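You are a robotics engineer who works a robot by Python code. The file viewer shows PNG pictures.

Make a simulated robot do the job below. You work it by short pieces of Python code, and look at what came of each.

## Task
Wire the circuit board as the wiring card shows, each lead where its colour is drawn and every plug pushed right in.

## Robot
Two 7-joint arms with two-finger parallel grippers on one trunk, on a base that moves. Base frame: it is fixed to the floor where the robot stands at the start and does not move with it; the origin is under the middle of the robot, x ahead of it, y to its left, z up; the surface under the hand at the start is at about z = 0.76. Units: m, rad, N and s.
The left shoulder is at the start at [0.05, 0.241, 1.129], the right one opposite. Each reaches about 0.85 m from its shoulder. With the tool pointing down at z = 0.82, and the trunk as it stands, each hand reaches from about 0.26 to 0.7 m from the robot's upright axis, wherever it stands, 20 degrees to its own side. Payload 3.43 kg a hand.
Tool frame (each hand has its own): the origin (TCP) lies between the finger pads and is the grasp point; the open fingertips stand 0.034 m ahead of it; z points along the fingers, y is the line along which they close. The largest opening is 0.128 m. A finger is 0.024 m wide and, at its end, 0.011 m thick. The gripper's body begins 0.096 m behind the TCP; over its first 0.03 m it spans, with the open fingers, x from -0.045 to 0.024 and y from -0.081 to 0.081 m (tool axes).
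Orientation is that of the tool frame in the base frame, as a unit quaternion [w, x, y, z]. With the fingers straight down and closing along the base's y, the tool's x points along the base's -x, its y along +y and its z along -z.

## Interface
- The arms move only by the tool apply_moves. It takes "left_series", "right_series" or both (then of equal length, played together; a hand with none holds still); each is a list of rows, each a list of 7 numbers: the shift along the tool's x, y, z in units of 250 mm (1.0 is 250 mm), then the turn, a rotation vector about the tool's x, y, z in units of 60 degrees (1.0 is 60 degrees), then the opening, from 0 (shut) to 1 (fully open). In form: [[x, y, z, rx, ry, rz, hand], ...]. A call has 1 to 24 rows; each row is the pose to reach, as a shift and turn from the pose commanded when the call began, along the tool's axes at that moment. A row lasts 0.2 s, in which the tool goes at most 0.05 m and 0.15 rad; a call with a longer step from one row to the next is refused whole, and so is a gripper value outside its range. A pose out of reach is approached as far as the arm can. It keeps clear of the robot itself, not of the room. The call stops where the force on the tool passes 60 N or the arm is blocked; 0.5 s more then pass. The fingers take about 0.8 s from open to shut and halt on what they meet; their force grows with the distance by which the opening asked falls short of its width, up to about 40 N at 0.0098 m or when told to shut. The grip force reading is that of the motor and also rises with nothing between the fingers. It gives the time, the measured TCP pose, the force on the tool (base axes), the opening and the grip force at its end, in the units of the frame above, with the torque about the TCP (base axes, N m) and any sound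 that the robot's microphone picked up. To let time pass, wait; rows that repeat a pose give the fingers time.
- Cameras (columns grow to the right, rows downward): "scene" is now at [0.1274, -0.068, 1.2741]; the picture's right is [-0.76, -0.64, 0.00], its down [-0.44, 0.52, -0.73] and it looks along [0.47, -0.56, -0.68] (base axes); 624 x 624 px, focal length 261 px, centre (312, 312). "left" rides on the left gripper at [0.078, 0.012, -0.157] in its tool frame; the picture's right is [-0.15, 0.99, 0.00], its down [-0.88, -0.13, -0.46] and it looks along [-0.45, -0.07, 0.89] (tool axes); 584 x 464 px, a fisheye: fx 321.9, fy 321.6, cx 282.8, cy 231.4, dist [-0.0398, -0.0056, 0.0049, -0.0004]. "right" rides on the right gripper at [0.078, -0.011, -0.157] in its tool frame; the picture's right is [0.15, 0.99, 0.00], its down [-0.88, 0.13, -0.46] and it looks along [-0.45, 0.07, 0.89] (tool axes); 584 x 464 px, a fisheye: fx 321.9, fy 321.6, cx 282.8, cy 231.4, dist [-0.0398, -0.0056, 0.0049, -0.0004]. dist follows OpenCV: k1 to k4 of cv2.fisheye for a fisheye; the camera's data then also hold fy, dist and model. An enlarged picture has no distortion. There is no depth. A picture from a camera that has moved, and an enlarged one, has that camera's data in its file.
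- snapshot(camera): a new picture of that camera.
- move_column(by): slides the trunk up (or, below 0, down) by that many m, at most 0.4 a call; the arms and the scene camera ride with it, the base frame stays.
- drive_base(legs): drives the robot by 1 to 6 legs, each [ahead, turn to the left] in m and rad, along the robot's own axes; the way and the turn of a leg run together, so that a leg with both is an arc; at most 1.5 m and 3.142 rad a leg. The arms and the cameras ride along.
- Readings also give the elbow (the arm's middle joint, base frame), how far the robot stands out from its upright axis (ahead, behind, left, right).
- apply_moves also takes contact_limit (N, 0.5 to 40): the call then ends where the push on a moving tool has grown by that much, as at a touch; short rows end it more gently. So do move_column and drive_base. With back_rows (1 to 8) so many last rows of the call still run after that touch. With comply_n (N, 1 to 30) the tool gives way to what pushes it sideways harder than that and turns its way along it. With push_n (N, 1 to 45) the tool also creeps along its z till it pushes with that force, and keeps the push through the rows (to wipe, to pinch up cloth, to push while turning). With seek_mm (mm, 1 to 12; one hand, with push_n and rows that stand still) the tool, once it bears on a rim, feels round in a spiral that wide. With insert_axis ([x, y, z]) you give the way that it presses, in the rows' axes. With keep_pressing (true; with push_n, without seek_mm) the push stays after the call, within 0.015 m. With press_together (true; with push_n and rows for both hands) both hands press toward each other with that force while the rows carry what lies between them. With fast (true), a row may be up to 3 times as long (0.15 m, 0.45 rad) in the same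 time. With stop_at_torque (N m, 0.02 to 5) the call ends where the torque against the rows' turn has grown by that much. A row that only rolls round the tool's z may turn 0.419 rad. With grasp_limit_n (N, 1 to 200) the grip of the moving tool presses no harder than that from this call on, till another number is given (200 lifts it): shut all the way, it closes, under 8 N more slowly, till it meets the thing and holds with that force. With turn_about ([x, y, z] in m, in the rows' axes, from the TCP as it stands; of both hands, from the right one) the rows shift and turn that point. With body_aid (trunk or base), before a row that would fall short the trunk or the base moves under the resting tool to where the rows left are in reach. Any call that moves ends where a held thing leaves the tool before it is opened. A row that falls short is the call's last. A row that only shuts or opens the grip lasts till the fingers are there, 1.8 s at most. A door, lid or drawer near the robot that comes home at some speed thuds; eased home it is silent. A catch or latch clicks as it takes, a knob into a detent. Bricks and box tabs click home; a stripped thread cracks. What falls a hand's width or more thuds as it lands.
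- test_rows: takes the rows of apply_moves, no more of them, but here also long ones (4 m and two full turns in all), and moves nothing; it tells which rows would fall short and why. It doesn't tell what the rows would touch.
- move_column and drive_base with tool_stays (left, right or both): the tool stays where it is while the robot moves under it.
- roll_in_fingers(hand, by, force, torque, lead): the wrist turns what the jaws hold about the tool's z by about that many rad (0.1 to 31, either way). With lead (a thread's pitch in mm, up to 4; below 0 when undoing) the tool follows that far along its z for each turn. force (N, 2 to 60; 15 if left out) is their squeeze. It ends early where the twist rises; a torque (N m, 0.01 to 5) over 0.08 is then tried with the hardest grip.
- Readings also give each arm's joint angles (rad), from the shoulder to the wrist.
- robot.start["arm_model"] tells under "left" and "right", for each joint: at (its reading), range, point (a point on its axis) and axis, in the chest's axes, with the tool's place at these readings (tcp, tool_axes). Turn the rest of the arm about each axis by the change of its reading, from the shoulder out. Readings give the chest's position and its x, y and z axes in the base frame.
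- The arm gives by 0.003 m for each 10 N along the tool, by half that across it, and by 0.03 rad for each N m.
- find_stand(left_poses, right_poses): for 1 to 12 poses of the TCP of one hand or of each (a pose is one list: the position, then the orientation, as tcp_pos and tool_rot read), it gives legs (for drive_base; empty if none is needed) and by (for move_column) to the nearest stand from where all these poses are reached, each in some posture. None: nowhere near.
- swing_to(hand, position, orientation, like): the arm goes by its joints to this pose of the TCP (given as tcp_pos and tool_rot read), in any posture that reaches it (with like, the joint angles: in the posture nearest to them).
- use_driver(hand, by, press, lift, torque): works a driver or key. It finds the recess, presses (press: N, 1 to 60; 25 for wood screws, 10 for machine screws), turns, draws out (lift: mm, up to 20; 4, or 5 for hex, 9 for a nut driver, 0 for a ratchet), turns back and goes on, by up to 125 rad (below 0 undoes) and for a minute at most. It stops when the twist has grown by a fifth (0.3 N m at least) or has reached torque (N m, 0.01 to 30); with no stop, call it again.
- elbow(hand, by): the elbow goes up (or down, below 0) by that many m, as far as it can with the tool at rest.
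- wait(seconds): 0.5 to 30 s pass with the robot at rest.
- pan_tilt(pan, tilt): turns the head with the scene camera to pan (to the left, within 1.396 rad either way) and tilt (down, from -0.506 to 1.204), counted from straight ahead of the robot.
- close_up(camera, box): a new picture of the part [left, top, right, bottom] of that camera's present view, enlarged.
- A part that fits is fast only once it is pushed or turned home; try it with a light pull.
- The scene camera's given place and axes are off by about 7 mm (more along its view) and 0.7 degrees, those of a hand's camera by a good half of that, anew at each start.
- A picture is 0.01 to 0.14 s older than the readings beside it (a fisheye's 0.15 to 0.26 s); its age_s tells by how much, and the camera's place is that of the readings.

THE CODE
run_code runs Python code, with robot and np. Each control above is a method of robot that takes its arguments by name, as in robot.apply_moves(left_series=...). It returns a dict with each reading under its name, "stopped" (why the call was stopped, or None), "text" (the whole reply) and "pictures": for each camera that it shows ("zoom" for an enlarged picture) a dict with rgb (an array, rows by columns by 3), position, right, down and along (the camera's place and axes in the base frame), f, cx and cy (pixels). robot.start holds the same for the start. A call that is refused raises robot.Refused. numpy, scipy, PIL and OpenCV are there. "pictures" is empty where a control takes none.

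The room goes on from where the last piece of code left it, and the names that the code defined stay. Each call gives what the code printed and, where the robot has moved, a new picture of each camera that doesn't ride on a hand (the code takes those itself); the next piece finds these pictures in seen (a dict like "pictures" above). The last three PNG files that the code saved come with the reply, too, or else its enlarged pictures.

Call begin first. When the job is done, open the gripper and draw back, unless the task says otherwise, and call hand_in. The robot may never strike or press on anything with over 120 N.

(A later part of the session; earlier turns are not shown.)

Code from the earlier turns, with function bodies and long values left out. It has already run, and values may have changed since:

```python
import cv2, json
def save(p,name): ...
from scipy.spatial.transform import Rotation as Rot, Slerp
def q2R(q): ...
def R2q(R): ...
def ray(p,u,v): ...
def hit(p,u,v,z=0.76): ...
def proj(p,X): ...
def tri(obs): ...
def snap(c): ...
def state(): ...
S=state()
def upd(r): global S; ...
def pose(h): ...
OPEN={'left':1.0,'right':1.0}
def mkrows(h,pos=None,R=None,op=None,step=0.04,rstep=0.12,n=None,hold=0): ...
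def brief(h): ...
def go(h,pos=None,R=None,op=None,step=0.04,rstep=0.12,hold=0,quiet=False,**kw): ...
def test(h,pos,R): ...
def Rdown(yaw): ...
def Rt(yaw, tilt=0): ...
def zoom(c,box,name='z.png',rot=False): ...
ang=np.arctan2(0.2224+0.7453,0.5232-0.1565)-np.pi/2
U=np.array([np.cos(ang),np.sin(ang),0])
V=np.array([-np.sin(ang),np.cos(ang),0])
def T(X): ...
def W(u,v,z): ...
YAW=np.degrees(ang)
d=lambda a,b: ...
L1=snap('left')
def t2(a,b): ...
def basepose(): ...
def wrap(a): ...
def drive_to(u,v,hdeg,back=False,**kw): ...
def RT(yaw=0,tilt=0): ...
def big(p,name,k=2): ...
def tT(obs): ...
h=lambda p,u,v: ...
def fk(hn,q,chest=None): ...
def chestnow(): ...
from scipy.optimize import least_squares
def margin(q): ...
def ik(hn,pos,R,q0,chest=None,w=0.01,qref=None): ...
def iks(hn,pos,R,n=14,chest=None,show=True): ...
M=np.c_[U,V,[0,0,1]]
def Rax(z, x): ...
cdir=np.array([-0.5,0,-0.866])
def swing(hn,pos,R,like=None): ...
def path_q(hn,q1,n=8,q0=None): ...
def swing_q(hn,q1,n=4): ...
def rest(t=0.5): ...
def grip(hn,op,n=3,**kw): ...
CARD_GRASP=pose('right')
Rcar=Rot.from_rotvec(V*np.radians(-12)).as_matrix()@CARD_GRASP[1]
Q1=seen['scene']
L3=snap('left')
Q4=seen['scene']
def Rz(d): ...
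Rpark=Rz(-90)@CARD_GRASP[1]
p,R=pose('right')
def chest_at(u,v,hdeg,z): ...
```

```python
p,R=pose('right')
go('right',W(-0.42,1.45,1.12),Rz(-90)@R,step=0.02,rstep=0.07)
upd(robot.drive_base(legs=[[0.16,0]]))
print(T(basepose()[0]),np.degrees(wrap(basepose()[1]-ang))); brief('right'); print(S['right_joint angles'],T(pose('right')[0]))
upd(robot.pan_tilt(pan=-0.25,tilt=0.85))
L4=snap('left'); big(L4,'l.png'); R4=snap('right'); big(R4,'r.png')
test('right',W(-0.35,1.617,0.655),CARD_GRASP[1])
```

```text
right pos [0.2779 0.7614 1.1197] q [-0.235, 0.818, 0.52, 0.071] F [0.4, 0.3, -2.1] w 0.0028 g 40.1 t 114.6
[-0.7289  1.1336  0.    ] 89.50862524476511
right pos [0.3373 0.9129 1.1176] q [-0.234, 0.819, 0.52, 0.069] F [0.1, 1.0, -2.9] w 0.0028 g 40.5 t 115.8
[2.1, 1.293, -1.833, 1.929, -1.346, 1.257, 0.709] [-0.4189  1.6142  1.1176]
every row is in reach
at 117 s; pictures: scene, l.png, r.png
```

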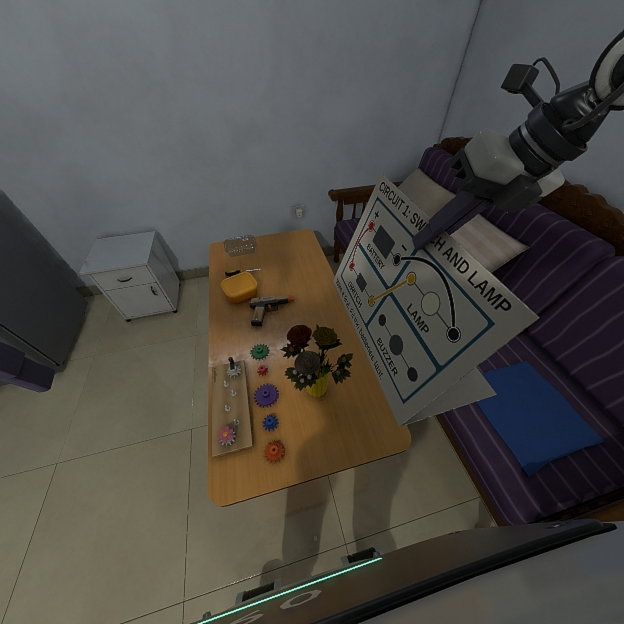

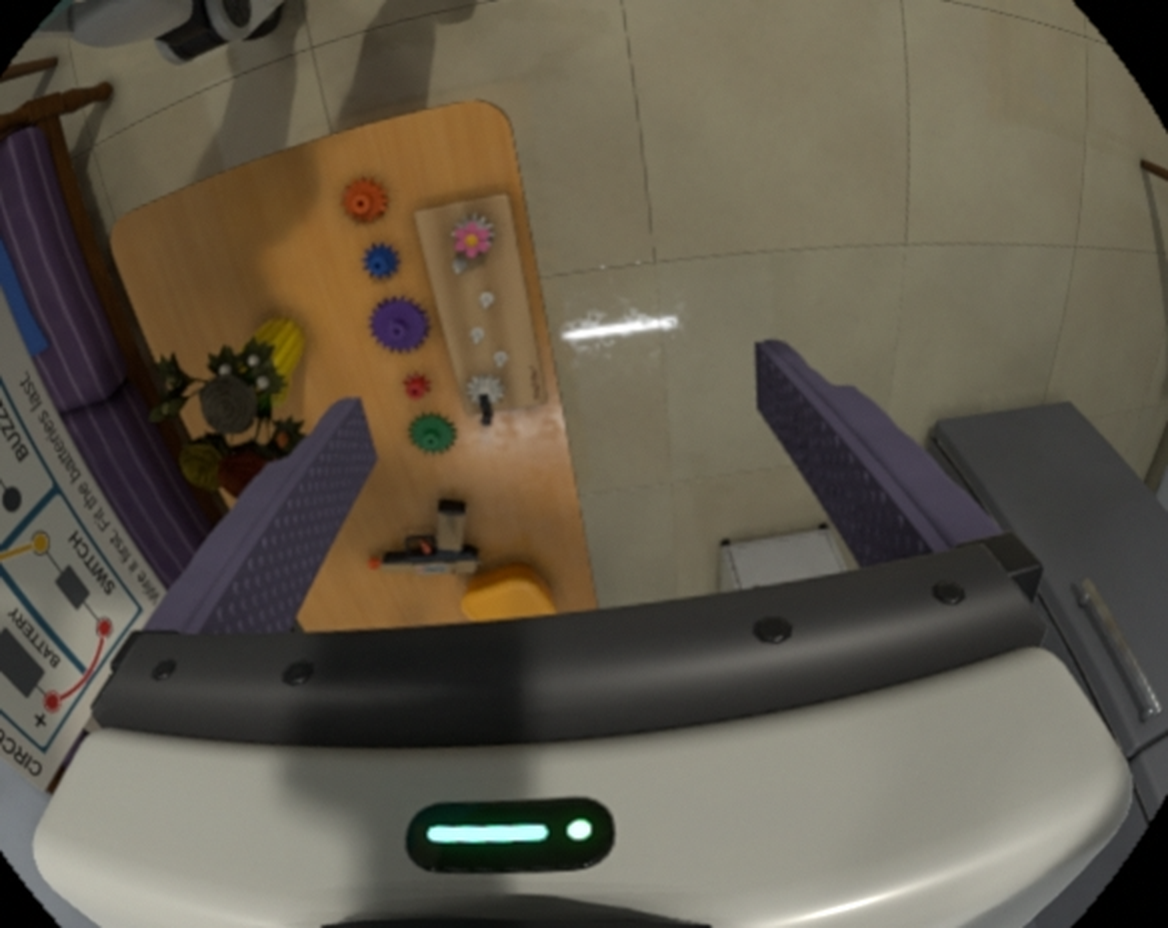

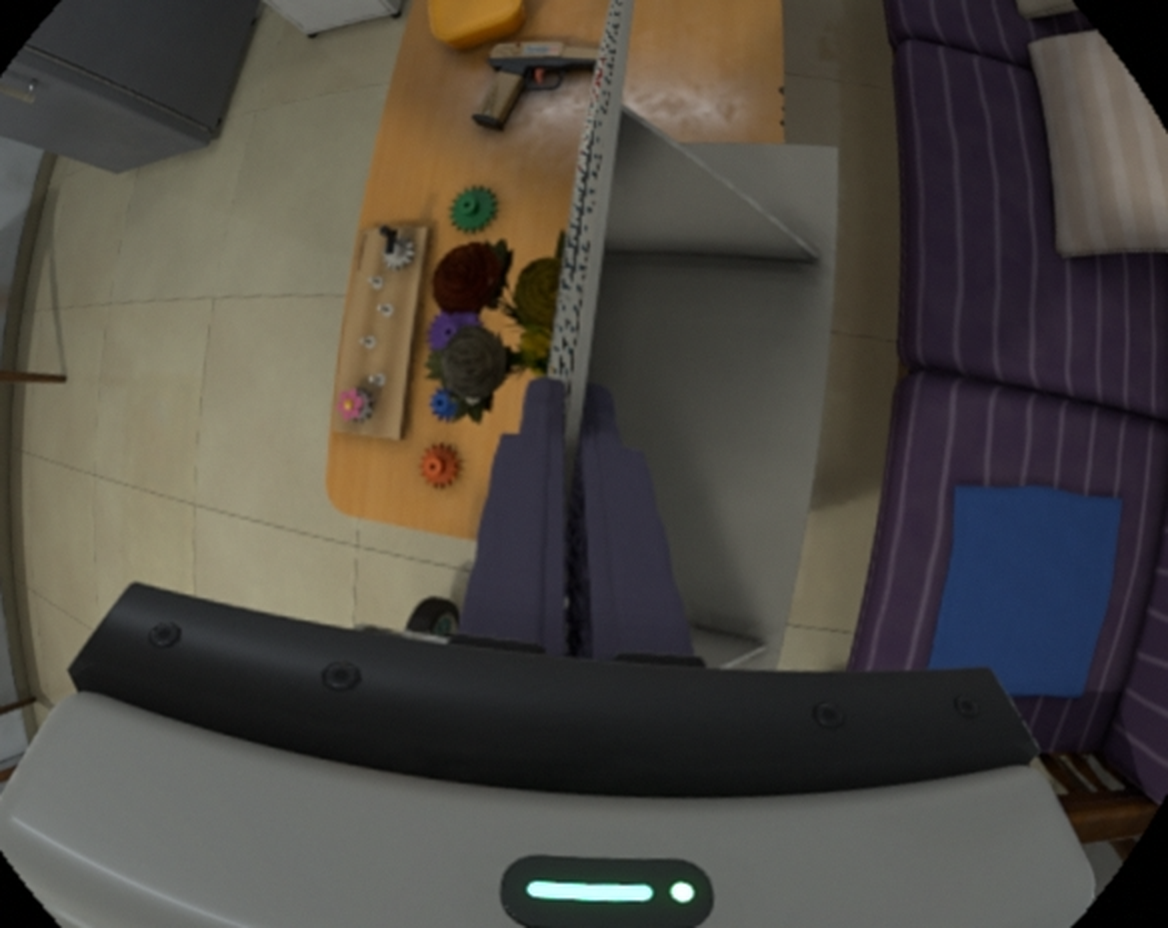

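```python
Q5=seen['scene']
print('orange gear',tT([(Q5,275,451),h(L4,364,201),h(R4,440,465),h(L3,645,229)]))
print('board corner',tT([(Q5,253,446),h(L4,415,211),h(R4,402,438)]))
print('leaf a',tT([(Q5,350,358),h(L4,153,415),h(L3,590,522)]))
print('leaf b',tT([(Q5,349,376),h(L4,155,365),h(L3,573,470)]))
print('green flower',tT([(Q5,325,335),h(L4,200,462),h(L3,667,527)]))
for z in [0.38,0.40]:
  print(z)
  for n,p_,uv in [('edgeR',Q5,(409,435)),('edgeR2',Q5,(360,335)),('edgeN',Q5,(380,459)),('vaseR',Q5,(329,392)),('edgeR',L4,(111/2,250/2)),('edgeR',R4,(783/2,60/2)),('edgeN',L4,(200/2,180/2))]: print(n,np.round(T(hit(p_,*uv,z)),3))
print('sofa',T(hit(R4,893/2,380/2,0.42)),T(hit(Q5,470,480,0.36)))
```

```text
orange gear (array([-0.77  ,  1.526 ,  0.4585]), [[-1.8, -3.1], [0.3, -1.1], [0.9, 1.2], [-1.6, -0.3]])
board corner (array([-0.8338,  1.5554,  0.4615]), [[-1.3, -2.6], [0.1, -1.2], [1.3, 1.7]])
leaf a (array([-0.4988,  1.6519,  0.6971]), [[-1.0, -2.7], [-0.2, -1.6], [-1.5, -1.0]])
leaf b (array([-0.5189,  1.6038,  0.6686]), [[-1.9, -0.0], [1.8, -0.7], [-3.1, 2.8]])
green flower (array([-0.5552,  1.7233,  0.7181]), [[-1.0, 0.9], [1.4, -0.1], [-1.7, 2.5]])
0.38
edgeR [-0.306  1.468  0.38 ]
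edgeR2 [-0.312  1.919  0.38 ]
edgeN [-0.436  1.424  0.38 ]
vaseR [-0.532  1.691  0.38 ]
edgeR [-0.27   1.478  0.38 ]
edgeR [-0.336  2.24   0.38 ]
edgeN [-0.492  1.429  0.38 ]
0.4
edgeR [-0.314  1.464  0.4  ]
edgeR2 [-0.32   1.906  0.4  ]
edgeN [-0.442  1.421  0.4  ]
vaseR [-0.536  1.683  0.4  ]
edgeR [-0.287  1.475  0.4  ]
edgeR [-0.337  2.226  0.4  ]
edgeN [-0.504  1.428  0.4  ]
sofa [-0.1608  1.7289  0.42  ] [-0.1732  1.2969  0.36  ]
at 117 s; pictures: none, as the robot has not moved
```

```python
Rg=CARD_GRASP[1]
go('right',W(-0.29,1.63,1.04),Rg,step=0.02,rstep=0.04)
go('right',W(-0.29,1.63,0.76),Rg,step=0.02)
go('right',W(-0.358,1.63,0.745),Rg,step=0.01,contact_limit=4)
rest(1.0); print(S['right_mean force'],S['right_joint angles'])
R4=snap('right'); big(R4,'r.png')
```

```text
right pos [0.4632 0.8832 1.0394] q [-0.315, 0.808, 0.497, 0.014] F [0.2, 0.1, -2.8] w 0.0028 g 40.3 t 119.4
right pos [0.4626 0.8823 0.7628] q [-0.319, 0.806, 0.499, 0.009] F [0.4, 0.0, -3.2] w 0.0028 g 40.2 t 122.8
right pos [0.3978 0.9051 0.7429] q [-0.316, 0.807, 0.5, 0.005] F [0.0, 0.4, -2.8] w 0.0028 g 39.7 t 126.1
[0.04, 0.04, -2.64] [1.173, 1.058, -2.009, 1.246, -0.464, 0.459, -0.586]
at 127 s; pictures: scene, r.png
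```

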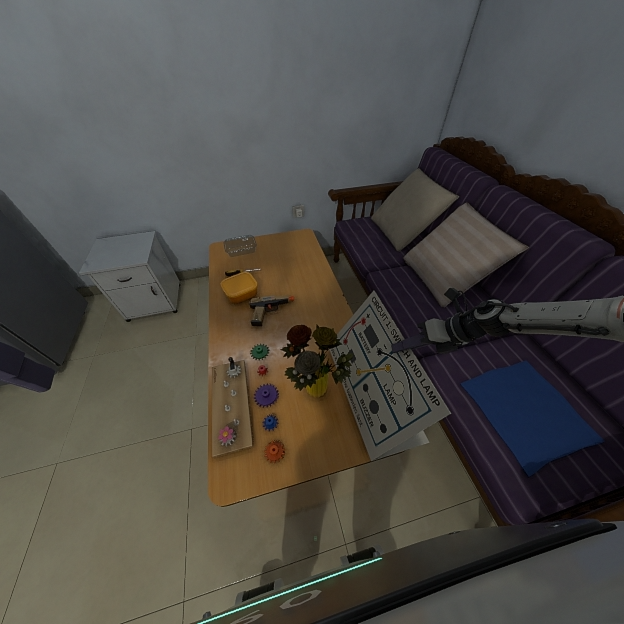

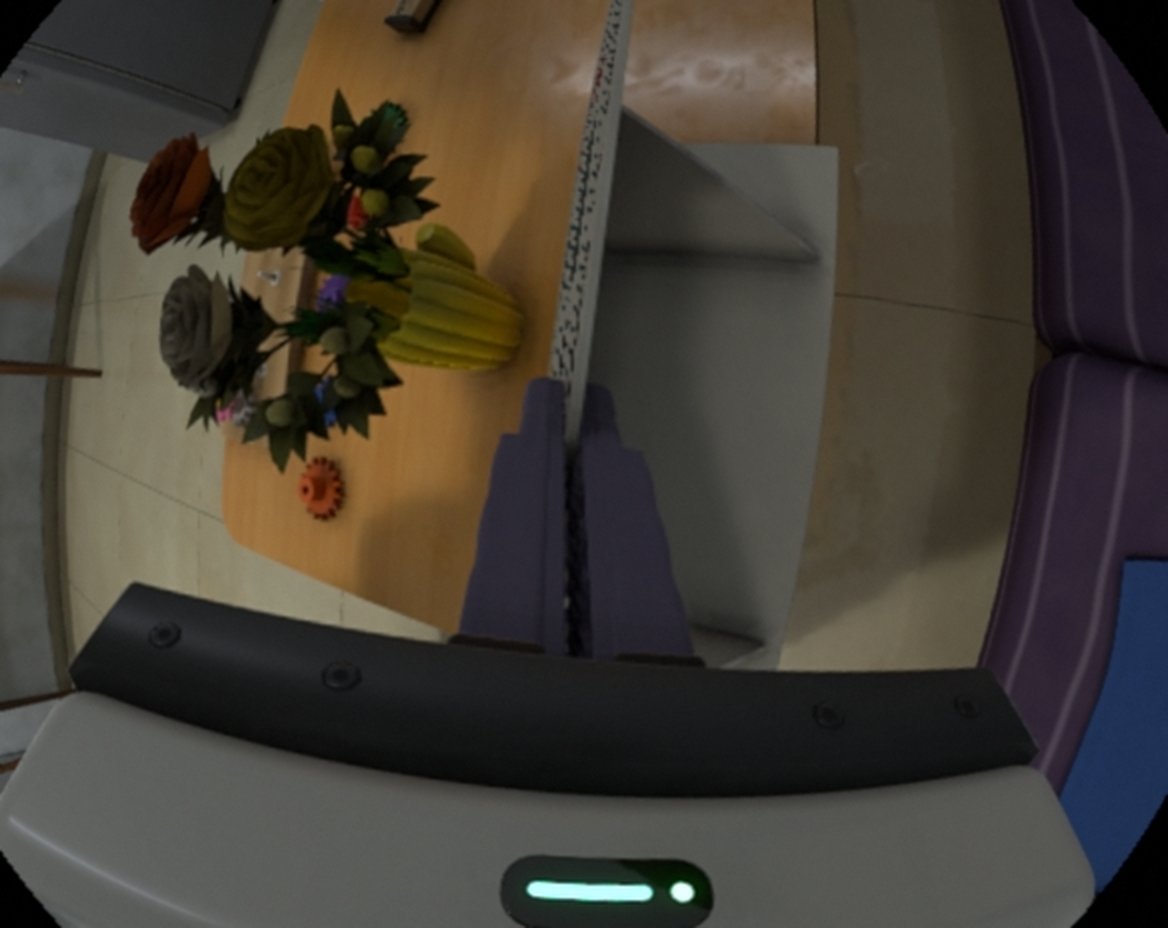

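```python
go('right',W(-0.358,1.63,0.63),Rg,step=0.005,contact_limit=2.5)
rest(1.0); print(S['right_mean force'],S['right_moment'],T(pose('right')[0]))
R4=snap('right'); big(R4,'r.png')
```

```text
STOPPED: stopped in row 10 (right hand): the force on the tool changed by as much as was asked; the commanded pose now lies on the row's line, as far along as the tool got
right pos [0.3996 0.9067 0.7042] q [-0.317, 0.806, 0.499, 0.009] F [-0.1, 0.0, -1.6] w 0.0028 g 39.8 t 129.7
  off by 0.0742
9]
robot x, y, heading: [-0.1228, 0.5733, 1.2]
stands out: [0.526, 0.28, 0.593, 0.551]
chest position: [-0.1227, 0.5726, 1.2208]
chest axes: [[0.36, 0.933, -0.0001], [-0.933, 0.36, 0.0], [0.0, 0.0001, 1.0]]
head pan, tilt: [-0.25, 0.852]
stopped in row 10 (right hand): the force on the tool changed by as much as was asked; the commanded pose now lies on the row's line, as far along as the tool got
[0.03, -0.18, -1.43] [-0.14, -0.25, 0.07] [-0.3593  1.6294  0.703 ]
at 131 s; pictures: scene, r.png
```

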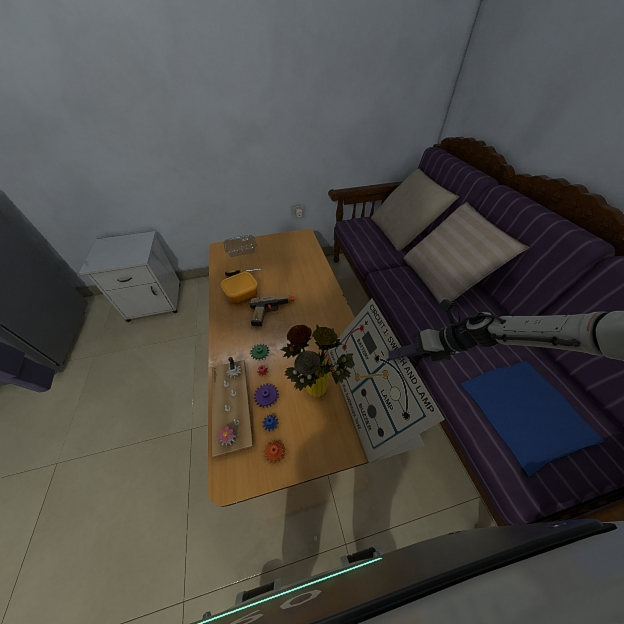

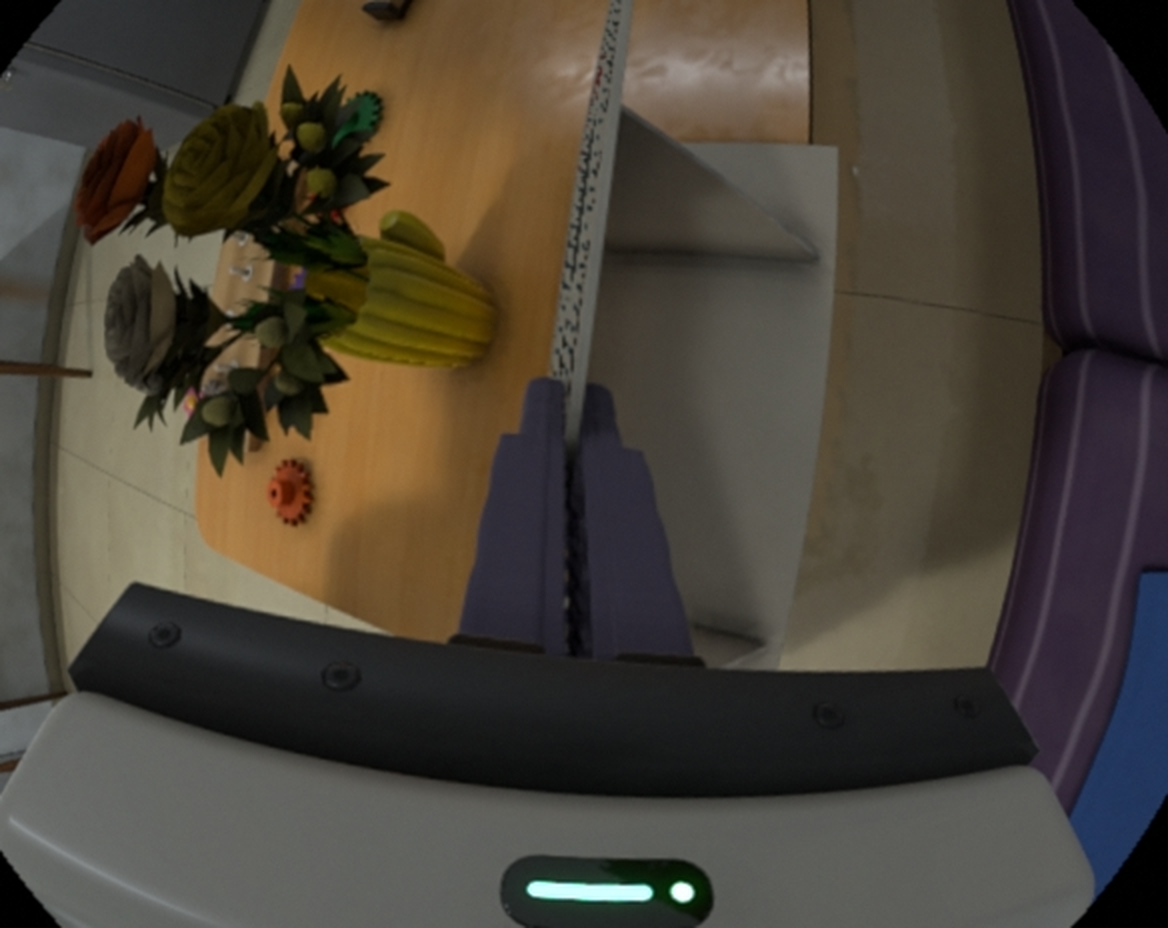

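```python
def nudge(hn,d,n=2,op=None,**kw):
    R=pose(hn)[1]; dd=R.T@np.array(d,float)/0.25
    if op is not None: OPEN[hn]=op
    r=upd(robot.apply_moves(**{hn+'_series':[list(map(float,np.r_[dd*(i/n),0,0,0,OPEN[hn]])) for i in range(1,n+1)]},**kw)); return r
nudge('right',[0,0,-0.0015]); rest(1.0); print(S['right_mean force'],S['right_moment'],T(pose('right')[0]))
grip('right',0.15); grip('right',0.35)
PARK=pose('right'); PARK_BASE=basepose(); PARK_Q=S['right_joint angles']
R5=snap('right'); save(R5,'r0.png')
go('right',PARK[0]-0.08*(M@cdir),step=0.015,contact_limit=3)
go('right',W(-0.36,1.55,1.05),Rcar)
R6=snap('right'); save(R6,'r.png')
```

```text
[-0.53, -1.01, 2.75] [-0.38, -0.23, 0.17] [-0.359   1.6295  0.703 ]
right pos [0.4012 0.9053 0.7037] q [-0.318, 0.806, 0.5, 0.007] F [1.0, 0.1, -0.4] w 0.019 g 0.2 t 134.6
right pos [0.4012 0.9053 0.7037] q [-0.318, 0.806, 0.5, 0.007] F [-0.6, -0.2, 0.3] w 0.0445 g 0.0 t 136.2
right pos [0.4361 0.8919 0.7722] q [-0.317, 0.806, 0.5, 0.007] F [-0.1, -0.3, -0.3] w 0.0445 g 0.0 t 139.8
right pos [0.3679 0.8298 1.0485] q [-0.236, 0.814, 0.525, 0.073] F [-1.4, 0.1, 0.0] w 0.0445 g 0.1 t 141.8
at 142 s; pictures: scene, r0.png, r.png
```

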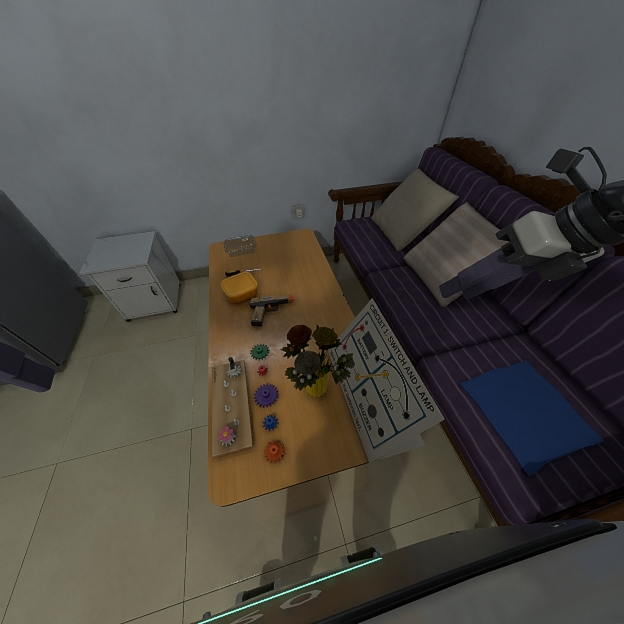

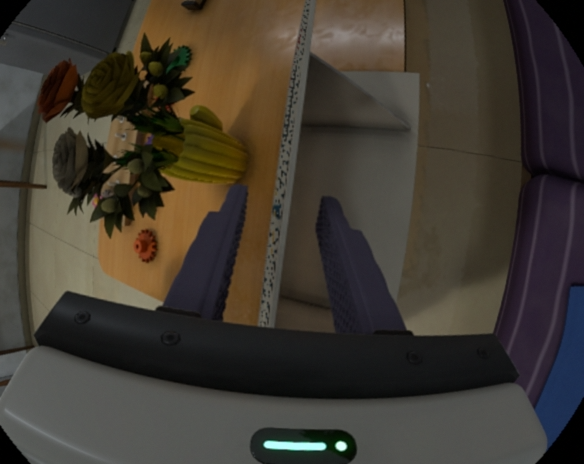

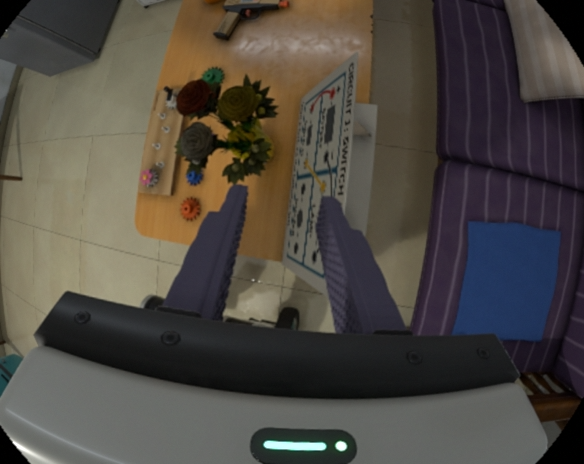

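```python
upd(robot.drive_base(legs=[[-0.28,0]]))
def rel(x,y,z):
    p,h_=basepose(); return p+Rz(np.degrees(h_))@np.array([x,y,z])
def Rrel(yaw,tilt): return Rt(np.degrees(basepose()[1])+yaw,tilt)
print('fan',tT([(Q1,212,276),(Q5,0,0)][:1]+[(L1,35,5)]))
for hn,s in [('right',-1),('left',1)]:
    go(hn,rel(0.46,s*0.25,1.02),Rrel(0,45),op=0.5)
    print(S[hn+'_joint angles'],S['stands out'])
    upd(robot.elbow(hand=hn,by=-0.2)); print(S[hn+'_joint angles'],S['stands out'],S[hn+'_elbow'])
```

```text
fan (array([-0.63  , -0.0857,  1.0321]), [[0.9, 1.7], [-1.4, -0.7]])
right pos [0.1746 0.6479 1.0209] q [0.318, -0.522, 0.762, 0.215] F [0.9, 0.6, -0.9] w 0.0637 g 0.0 t 153.7
[-0.674, 2.334, 0.38, 2.45, 0.604, -0.895, 1.957] [0.492, 0.28, 0.593, 0.53]
[-1.094, 2.011, 0.892, 2.45, 0.674, -1.143, 1.576] [0.492, 0.28, 0.593, 0.58] [0.3201, 0.2971, 1.2777]
left pos [-0.2899  0.8294  1.0199] q [0.317, -0.522, 0.763, 0.213] F [0.4, -0.4, -0.4] w 0.064 g 0.0 t 156.7
[1.541, 1.216, -1.691, 2.443, -2.463, 1.267, -1.749] [0.493, 0.28, 0.583, 0.58]
[0.394, 0.801, -0.367, 2.443, -2.625, 1.679, -2.34] [0.493, 0.28, 0.529, 0.581] [-0.5965, 0.6193, 1.0228]
at 159 s; pictures: scene
```

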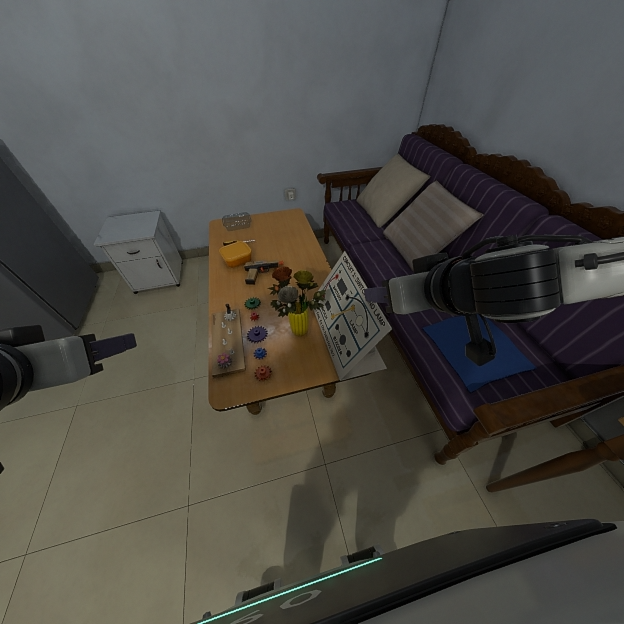

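```python
CH=chest_at(-0.23,0.50,0,1.22)
def Rside(az,tilt,cam):  # fingers point toward azimuth az (table frame), tilted; cam 'low' or 'up'
    R=RT(az,tilt)
    return R if cam=='low' else R@np.diag([-1.,-1,1])
for cam in ['low','up']:
    for nm,X_,az in [('ins bm',(0.47,0.27,0.84),0),('ins sl',(0.37,0.36,0.84),0),('pick redB',(0.48,0.035,0.795),0),('pick blkL',(0.055,0.55,0.795),90)]:
        print(cam,nm); iks('right',W(*X_),Rside(az,45,cam),n=8,chest=CH)
```

```text
low ins bm
   [ 0.86  0.49 -1.02  1.19  0.43 -0.85  0.77] m 0.89 elbow [0.04 0.13 1.04]
   [ 0.58  0.03 -0.09  1.19  0.02 -0.97  0.08] m 0.43 elbow [0.01 0.25 0.97]
   [ 1.61 -0.4   2.5   1.19  2.49  0.39  1.33] m 0.0 elbow [0.11 0.37 1.22]
low ins sl
   [ 1.13  0.56 -1.66  1.62  0.34 -1.05  1.48] m 0.9 elbow [0.07 0.11 1.1 ]
   [ 0.52  0.35 -0.78  1.62  0.06 -1.18  0.82] m 0.76 elbow [-0.02  0.16  0.97]
   [ 0.37  0.16 -0.5   1.62 -0.07 -1.18  0.55] m 0.56 elbow [-0.05  0.22  0.94]
   [ 1.27  0.54 -1.85  1.62 -2.76  1.01 -1.53] m 0.11 elbow [0.08 0.12 1.13]
low pick redB
   [ 0.85  0.52 -0.5   0.52  1.04 -0.57 -0.43] m 0.48 elbow [0.04 0.11 1.05]
   [ 0.96  0.61 -1.08  0.52  1.48 -0.43 -0.34] m 0.48 elbow [0.04 0.1  1.08]
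low pick blkL
   [ 0.38  0.56 -1.15  1.97  0.93 -0.89 -0.52] m 0.54 elbow [-0.07  0.11  0.97]
   [ 0.85  0.61 -1.7   1.97  0.91 -0.56 -0.15] m 0.54 elbow [0.02 0.1  1.04]
   [ 0.16  0.44 -0.9   1.97  0.88 -1.07 -0.69] m 0.54 elbow [-0.12  0.14  0.94]
   [ 1.21  0.51 -2.12  1.97 -2.55  0.33 -2.72] m 0.28 elbow [0.08 0.12 1.11]
up ins bm
   [ 1.12  0.56 -1.5   1.19  0.57 -0.73 -2.08] m 0.93 elbow [0.07 0.11 1.1 ]
   [ 0.87  0.49 -1.03  1.19  0.43 -0.84 -2.36] m 0.64 elbow [0.04 0.13 1.05]
   [ 1.19  0.56 -1.64  1.19 -2.54  0.69  1.15] m 0.32 elbow [0.07 0.11 1.12]
   [ 1.61 -0.4   2.5   1.19  2.48  0.39 -1.81] m 0.0 elbow [0.11 0.37 1.22]
up ins sl
   [ 0.98  0.56 -1.45  1.62  0.29 -1.1  -1.81] m 0.9 elbow [0.05 0.11 1.07]
   [ 1.22  0.55 -1.79  1.62 -2.77  1.03  1.57] m 0.09 elbow [0.08 0.11 1.12]
   [ 0.25 -0.24 -0.09  1.62  2.86  1.1   0.08] m 0.0 elbow [-0.09  0.33  0.93]
up pick redB
   [ 1.2   0.15  1.98  0.52  2.35  0.64 -1.34] m 0.48 elbow [0.1  0.19 1.1 ]
   [ 0.92  0.59 -0.91  0.52 -1.79  0.47 -0.36] m 0.48 elbow [0.04 0.1  1.07]
up pick blkL
   [ 0.46  0.58 -1.25  1.97 -2.2   0.83 -0.46] m 0.54 elbow [-0.05  0.1   0.98]
   [ 0.16  0.44 -0.9   1.97  0.88 -1.07  2.45] m 0.54 elbow [-0.12  0.14  0.94]
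   [ 1.36  0.4  -2.31  1.97  0.15 -0.26 -2.13] m 0.26 elbow [0.1  0.15 1.15]
at 159 s; pictures: none, as the robot has not moved
```

```python
qR,e=ik('right',rel(0.52,-0.25,1.0),Rrel(0,45),np.array([0.8,0.7,-1.1,2.1,0.4,-1.4,1.1]),qref=np.array([0.8,0.7,-1.1,2.1,0.4,-1.4,1.1])); print(qR,e)
path_q('right',qR,6)
try: swing('right',rel(0.52,-0.25,1.0),Rrel(0,45),qR)
except robot.Refused as e: print(e)
print(S['stands out'])
iks('left',rel(0.52,0.25,1.0),Rrel(0,45),n=10)
```

```text
[ 0.8453  1.0241 -0.9373  2.2246  0.5992 -1.3689  1.0568] 2.829230122955299e-05
0.0 tcp [-0.48  1.31  1.02] wrist [-0.48  1.14  1.19] elbow [-0.21  1.03  1.28]
0.17 tcp [-0.38  1.32  1.04] wrist [-0.43  1.15  1.19] elbow [-0.19  0.98  1.28]
0.33 tcp [-0.32  1.31  1.04] wrist [-0.39  1.14  1.19] elbow [-0.18  0.93  1.25]
0.5 tcp [-0.3   1.3   1.02] wrist [-0.37  1.15  1.18] elbow [-0.18  0.92  1.2 ]
0.67 tcp [-0.33  1.31  0.99] wrist [-0.38  1.16  1.16] elbow [-0.19  0.93  1.15]
0.83 tcp [-0.39  1.34  0.99] wrist [-0.42  1.18  1.16] elbow [-0.21  0.98  1.12]
1.0 tcp [-0.48  1.37  1.  ] wrist [-0.48  1.2   1.17] elbow [-0.23  1.04  1.11]
right pos [0.1974 0.703  0.9997] q [0.318, -0.52, 0.763, 0.216] F [0.0, -0.4, -0.3] w 0.0637 g 0.0 t 163.0
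[0.808, 1.009, -0.902, 2.224, 0.583, -1.375, 1.042]
[0.551, 0.28, 0.529, 0.565]
   [ 0.97  1.06 -1.09  2.22 -2.53  1.32 -2.02] m 0.3 elbow [-1.23  1.05  1.13]
   [ 1.37  1.11 -1.54  2.22 -2.49  1.2  -1.86] m 0.3 elbow [-1.24  1.06  1.19]
   [ 1.13  1.09 -1.27  2.22  0.63 -1.27  1.19] m 0.3 elbow [-1.24  1.05  1.16]
   [ 0.64  0.91 -0.69  2.22  0.54 -1.45  0.91] m 0.3 elbow [-1.21  1.04  1.07]
   [ 0.42  0.64 -0.37  2.22  0.4  -1.6   0.63] m 0.3 elbow [-1.15  1.03  1.  ]
   [-0.93  2.3   0.59  2.22  0.65 -0.86  1.78] m 0.22 elbow [-1.19  1.09  1.34]
   [-0.93  2.3   0.59  2.22 -2.49  0.87 -1.36] m 0.22 elbow [-1.19  1.09  1.34]
at 163 s; pictures: scene
```

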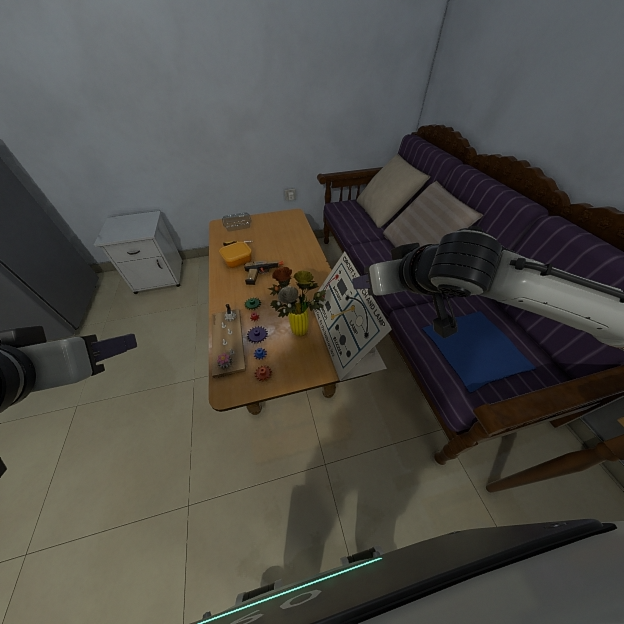

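```python
upd(robot.elbow(hand='right',by=-0.17)); print(S['right_joint angles'],S['stands out'],S['right_elbow'])
qL=np.array([0.42,0.64,-0.37,2.22,0.4,-1.6,0.63])
path_q('left',qL,6)
try: swing('left',rel(0.52,0.25,1.0),Rrel(0,45),qL)
except robot.Refused as e: print(e)
print(S['stands out'],T(basepose()[0]))
```

```text
[0.321, 0.248, -0.096, 2.224, 0.182, -1.726, 0.23] [0.551, 0.28, 0.529, 0.371] [0.129, 0.3486, 0.9437]
0.0 tcp [-0.98  1.31  1.02] wrist [-0.98  1.15  1.19] elbow [-1.19  1.01  1.02]
0.17 tcp [-0.82  1.29  1.07] wrist [-0.98  1.16  1.18] elbow [-1.18  1.01  1.02]
0.33 tcp [-0.76  1.25  1.2 ] wrist [-0.98  1.17  1.18] elbow [-1.18  1.01  1.01]
0.5 tcp [-0.82  1.29  1.31] wrist [-0.98  1.18  1.18] elbow [-1.17  1.02  1.01]
0.67 tcp [-0.92  1.38  1.3 ] wrist [-0.98  1.19  1.17] elbow [-1.16  1.02  1.  ]
0.83 tcp [-0.98  1.43  1.16] wrist [-0.98  1.2   1.17] elbow [-1.16  1.02  1.  ]
1.0 tcp [-0.98  1.37  1.  ] wrist [-0.98  1.21  1.16] elbow [-1.15  1.03  1.  ]
left pos [-0.2693  0.8853  0.9999] q [0.316, -0.521, 0.763, 0.216] F [-1.1, 0.5, 1.2] w 0.064 g 0.0 t 169.7
[0.546, 0.827, -0.56, 2.218, 0.504, -1.503, 0.819]
[0.552, 0.28, 0.534, 0.372] [-0.731   0.8508  0.    ]
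at 170 s; pictures: scene
```

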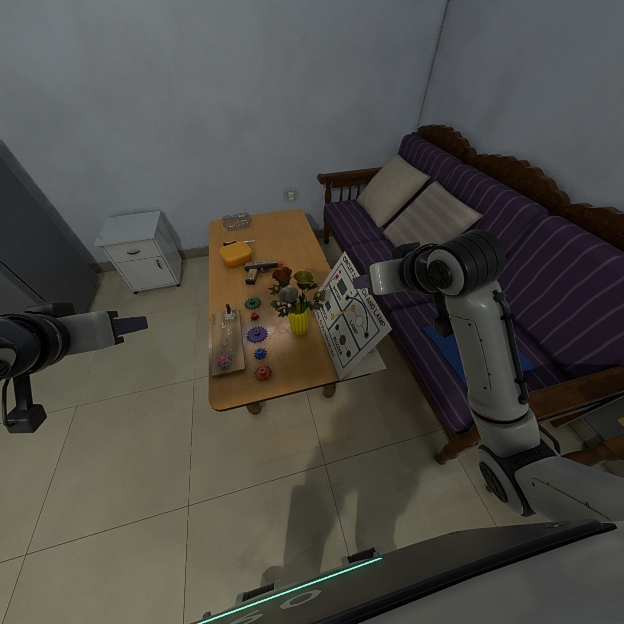

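```python
drive_to(-0.24,0.50,0)
upd(robot.pan_tilt(pan=-0.3,tilt=0.8))
brief('right');brief('left')
```

```text
base [-0.2336  0.5079  0.    ] 0.4 t 180.4
right pos [ 0.5176 -0.6019  1.0004] q [0.377, 0.162, 0.909, -0.067] F [-0.6, -0.5, -0.5] w 0.0637 g 0.0 t 181.4
left pos [ 0.6902 -0.1333  0.9998] q [0.377, 0.164, 0.909, -0.068] F [-0.4, -0.5, 0.3] w 0.064 g 0.1 t 181.4
at 181 s; pictures: scene
```

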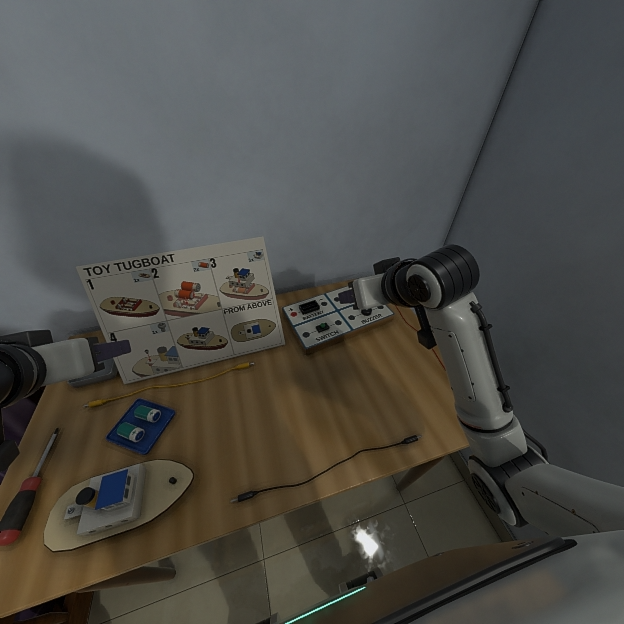

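```python
SOCK=dict(bp=(0.478,0.376),bm=(0.495,0.274),ll=(0.501,0.229),lr=(0.517,0.127),sl=(0.387,0.361),sr=(0.404,0.259),zl=(0.411,0.214),zr=(0.427,0.113))
SX={k:W(v[0],v[1],0.795) for k,v in SOCK.items()}
go('right',W(0.44,0.25,0.92),RT(0,25),op=1.0); rest()
print(S['right_joint angles'])
D1=snap('right'); big(D1,'r.png')
def zoomat(c,par,X,half=50,name=None):
    u,v=proj(par,X); Hh,Ww=par['rgb'].shape[:2]
    u=int(round(np.clip(u,half,Ww-half))); v=int(round(np.clip(v,half,Hh-half)))
    p=robot.close_up(camera=c,box=[u-half,v-half,u+half,v+half])['pictures']['zoom']
    p['par']=par; p['cam']=c
    if name: save(p,name)
    return p
Z=zoomat('right',D1,(SX['bm']+SX['ll'])/2,49,'z.png'); print({k:v for k,v in Z.items() if k not in('rgb','par')})
Z2=zoomat('right',D1,SX['sl'],49,'z2.png')
```

```text
right pos [ 0.6571 -0.6677  0.921 ] q [0.212, 0.177, 0.96, -0.037] F [-0.7, 0.6, 0.3] w 0.1281 g 0.1 t 182.9
[0.84, 0.164, -0.18, 1.171, 0.22, -1.546, 0.11]
{'position': array([ 0.5251, -0.6313,  1.0296]), 'right': array([ 0.2258,  0.9724, -0.0583]), 'down': array([ 0.6096, -0.0944,  0.7871]), 'along': array([ 0.7599, -0.2133, -0.6141]), 'f': 1776.0, 'cx': 278.7, 'cy': 696.5, 'age_s': 0.226, 'cam': 'right'}
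at 183 s; pictures: scene, r.png, z.png, z2.png
```

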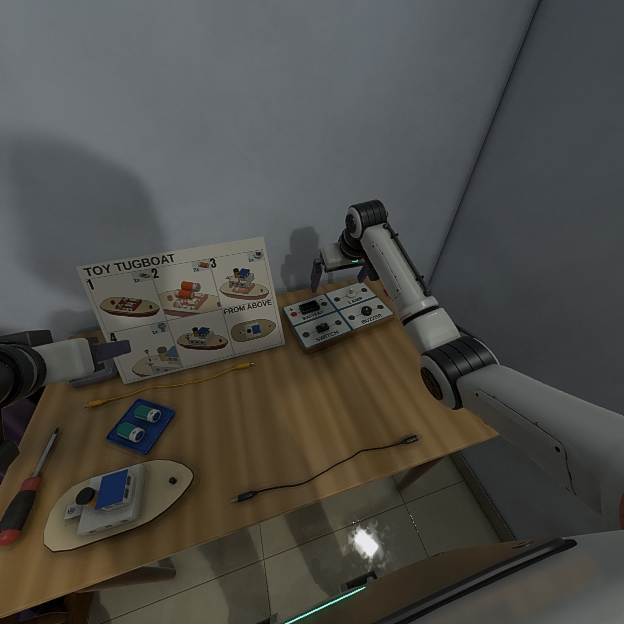

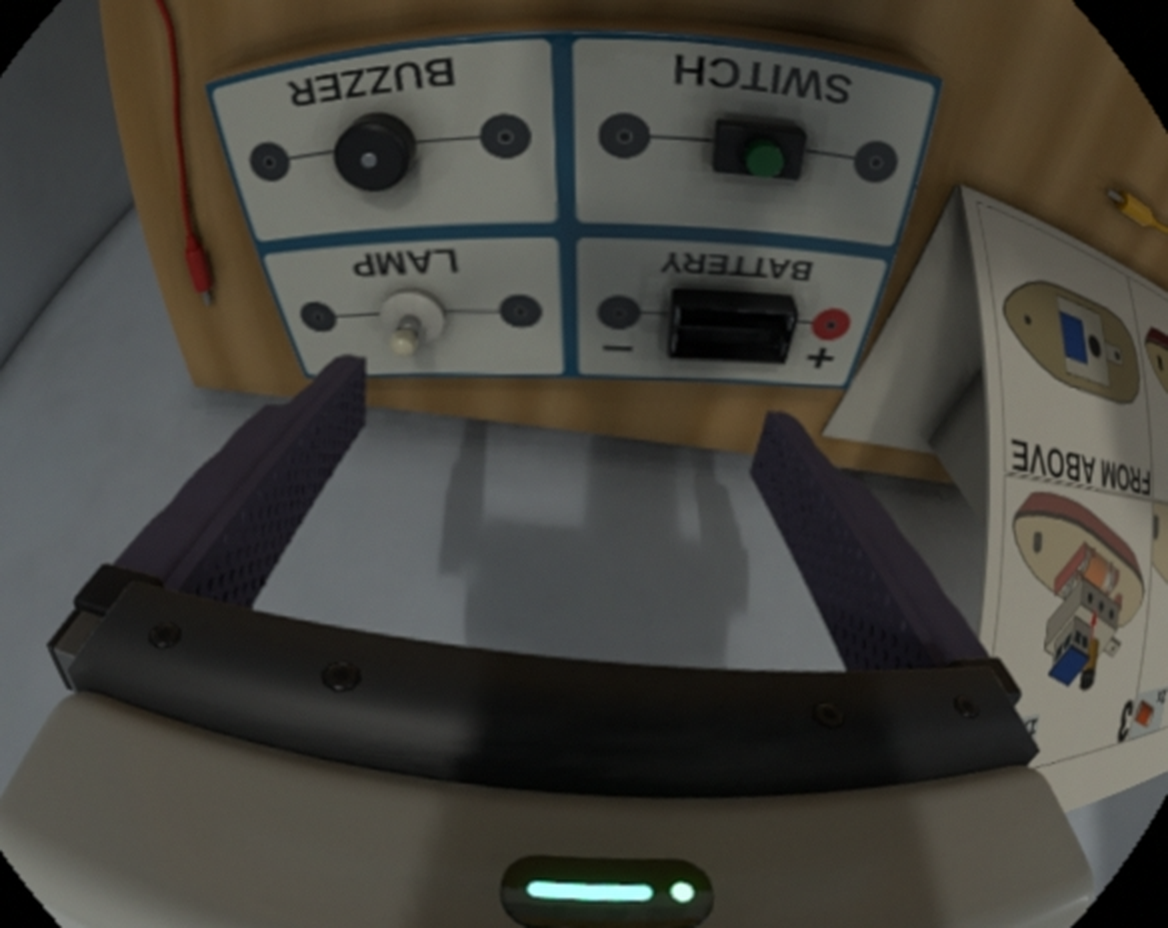

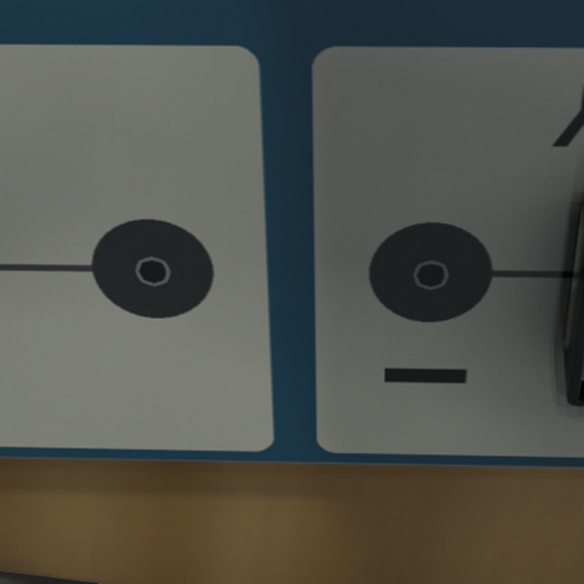

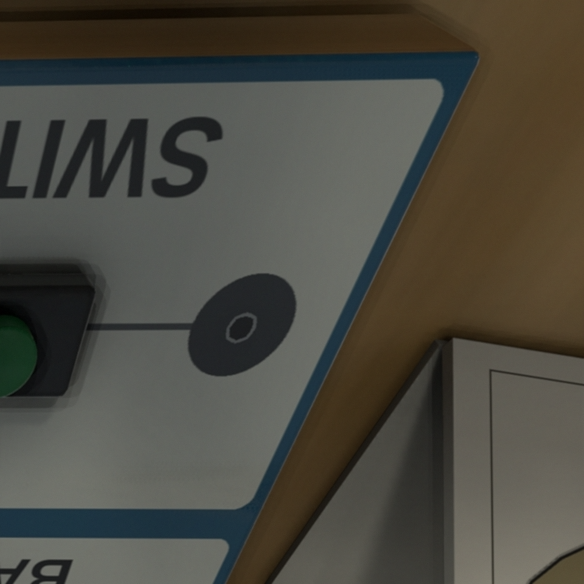

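```python
def projN(p,X):
    d=X-np.array(p['position']); x,y,z=d@np.array(p['right']),d@np.array(p['down']),d@np.array(p['along'])
    if p.get('model')=='fisheye':
        r=np.hypot(x,y); t=np.arctan2(r,z); k=p['dist']; td=t*(1+k[0]*t**2+k[1]*t**4+k[2]*t**6+k[3]*t**8)
        return p['cx']+p['f']*td*x/r,p['cy']+p['fy']*td*y/r
    return p['cx']+p['f']*x/z,p['cy']+p['f']*y/z
def rect(p,C,half=0.028,res=0.0002):
    n=int(round(2*half/res))+1; g=np.linspace(half,-half,n)
    X=np.array(C)[None,None,:]+g[:,None,None]*U+g[None,:,None]*V   # up = +u, left = +v
    u,v=projN(p,X)
    im=cv2.remap(np.asarray(p['rgb']).astype(np.uint8),(u-0.5).astype(np.float32),(v-0.5).astype(np.float32),cv2.INTER_LINEAR,borderValue=(0,0,255))
    return im,X
def find_disc(p,C,rad=0.010):
    im,X=rect(p,C); g=np.log(im[...,1].astype(np.float32)+8); r=rad/0.0002
    yy,xx=np.mgrid[-62:63,-62:63]; rr=np.hypot(xx,yy)
    a=((rr<r-3)&(rr>r-14)).astype(np.float32); b=((rr>r+3)&(rr<r+11)).astype(np.float32)
    sc=cv2.filter2D(g,-1,b/b.sum()-a/a.sum()); sc[:60]=-9;sc[-60:]=-9;sc[:,:60]=-9;sc[:,-60:]=-9
    i,j=np.unravel_index(np.argmax(sc),sc.shape)
    th=np.linspace(0,2*np.pi,72,endpoint=False); rs=np.arange(r-10,r+10,0.5); P=[]
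    gs=cv2.GaussianBlur(g,(0,0),1.0)
    prof=cv2.remap(gs,(j+np.cos(th)[:,None]*rs).astype(np.float32),(i+np.sin(th)[:,None]*rs).astype(np.float32),cv2.INTER_LINEAR)
    d=np.diff(prof,axis=1); k=d.argmax(1); re=rs[k]+0.25
    x=j+np.cos(th)*re;y=i+np.sin(th)*re
    s=least_squares(lambda c:np.hypot(x-c[0],y-c[1])-c[2],[j,i,r],loss='cauchy',f_scale=0.7)
    good=np.mean(np.abs(s.fun)<1.5); c=s.x; n=im.shape[0]
    Xc=np.array(C)+((n-1)/2-c[1])*0.0002*U+((n-1)/2-c[0])*0.0002*V
    return Xc,good,c[2]*0.2,sc[i,j]
OBS=[]
def collect(c,keys=None):
    rest(); par=snap(c); out=[]
    for k in (keys or SX):
        u,v=proj(par,SX[k])
        if not(45<u<540 and 40<v<310) : continue
        z=zoomat(c,par,SX[k],49); Xc,good,rad,sc=find_disc(z,SX[k])
        if good>0.8 and sc>0.3: OBS.append((c,k,z,proj(z,Xc),len(VIEWS)))
        out.append(f"{k}{np.round(T(Xc)[:2]*1000,1)} g{good:.2f} r{rad:.1f}")
    VIEWS.append(par); print(' | '.join(out)); return par
VIEWS=[]
collect('right')
go('right',W(0.46,0.27,0.93),RT(0,5),quiet=True); collect('right')
go('right',W(0.40,0.24,0.87),RT(0,45),quiet=True); collect('right')
go('right',W(0.42,0.20,0.93),RT(45,25),quiet=True); collect('right')
go('right',W(0.42,0.22,0.95),RT(0,25)@Rot.from_euler('z',np.pi/2).as_matrix(),quiet=True); collect('right'); print(S['right_joint angles'])
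```

```text
bp[470.2 375. ] g1.00 r9.9 | bm[487.1 273.1] g1.00 r10.0 | ll[494.7 227.9] g1.00 r10.0 | lr[511.7 125.5] g1.00 r10.0 | sl[381.9 360.7] g1.00 r9.9 | sr[398.6 258.7] g1.00 r10.0 | zl[406.  213.5] g1.00 r10.0 | zr[422.8 111.2] g1.00 r10.0
bp[470.9 376. ] g1.00 r10.0 | bm[487.6 274. ] g1.00 r10.0 | ll[495.  228.8] g1.00 r10.0 | lr[511.6 126.8] g1.00 r10.0 | sl[382.7 361.6] g1.00 r9.9 | sr[399.2 259.6] g1.00 r9.9 | zl[406.5 214.5] g1.00 r9.9 | zr[423.1 112.5] g1.00 r9.9
bp[468.4 374.8] g1.00 r9.8 | bm[485.8 273.5] g1.00 r10.0 | ll[493.4 228.4] g1.00 r10.0 | lr[511.  125.9] g0.83 r10.0 | sl[380.4 360.7] g1.00 r9.9 | sr[397.2 259.4] g1.00 r10.0 | zl[404.7 214.3] g1.00 r10.0 | zr[421.9 111.9] g1.00 r10.0
bp[471.1 376.3] g0.89 r10.0 | bm[487.8 273.9] g1.00 r10.0 | ll[495.2 228.7] g1.00 r10.0 | lr[511.9 126.5] g1.00 r10.0 | sl[382.5 361.2] g1.00 r9.9 | sr[399.1 259.2] g1.00 r10.0 | zl[406.4 214.1] g1.00 r10.0
bm[483.8 272. ] g1.00 r9.9 | ll[491.2 227.1] g1.00 r9.9 | lr[507.8 125.4] g1.00 r9.9 | sr[395.9 257.8] g1.00 r9.9 | zl[403.2 212.9] g1.00 r9.9 | zr[419.7 111. ] g1.00 r9.9
[0.815, 0.066, 0.073, 1.306, 0.028, -1.695, 1.491]
at 196 s; pictures: scene, 222_zoom.png, 223_zoom.png, 224_zoom.png
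```

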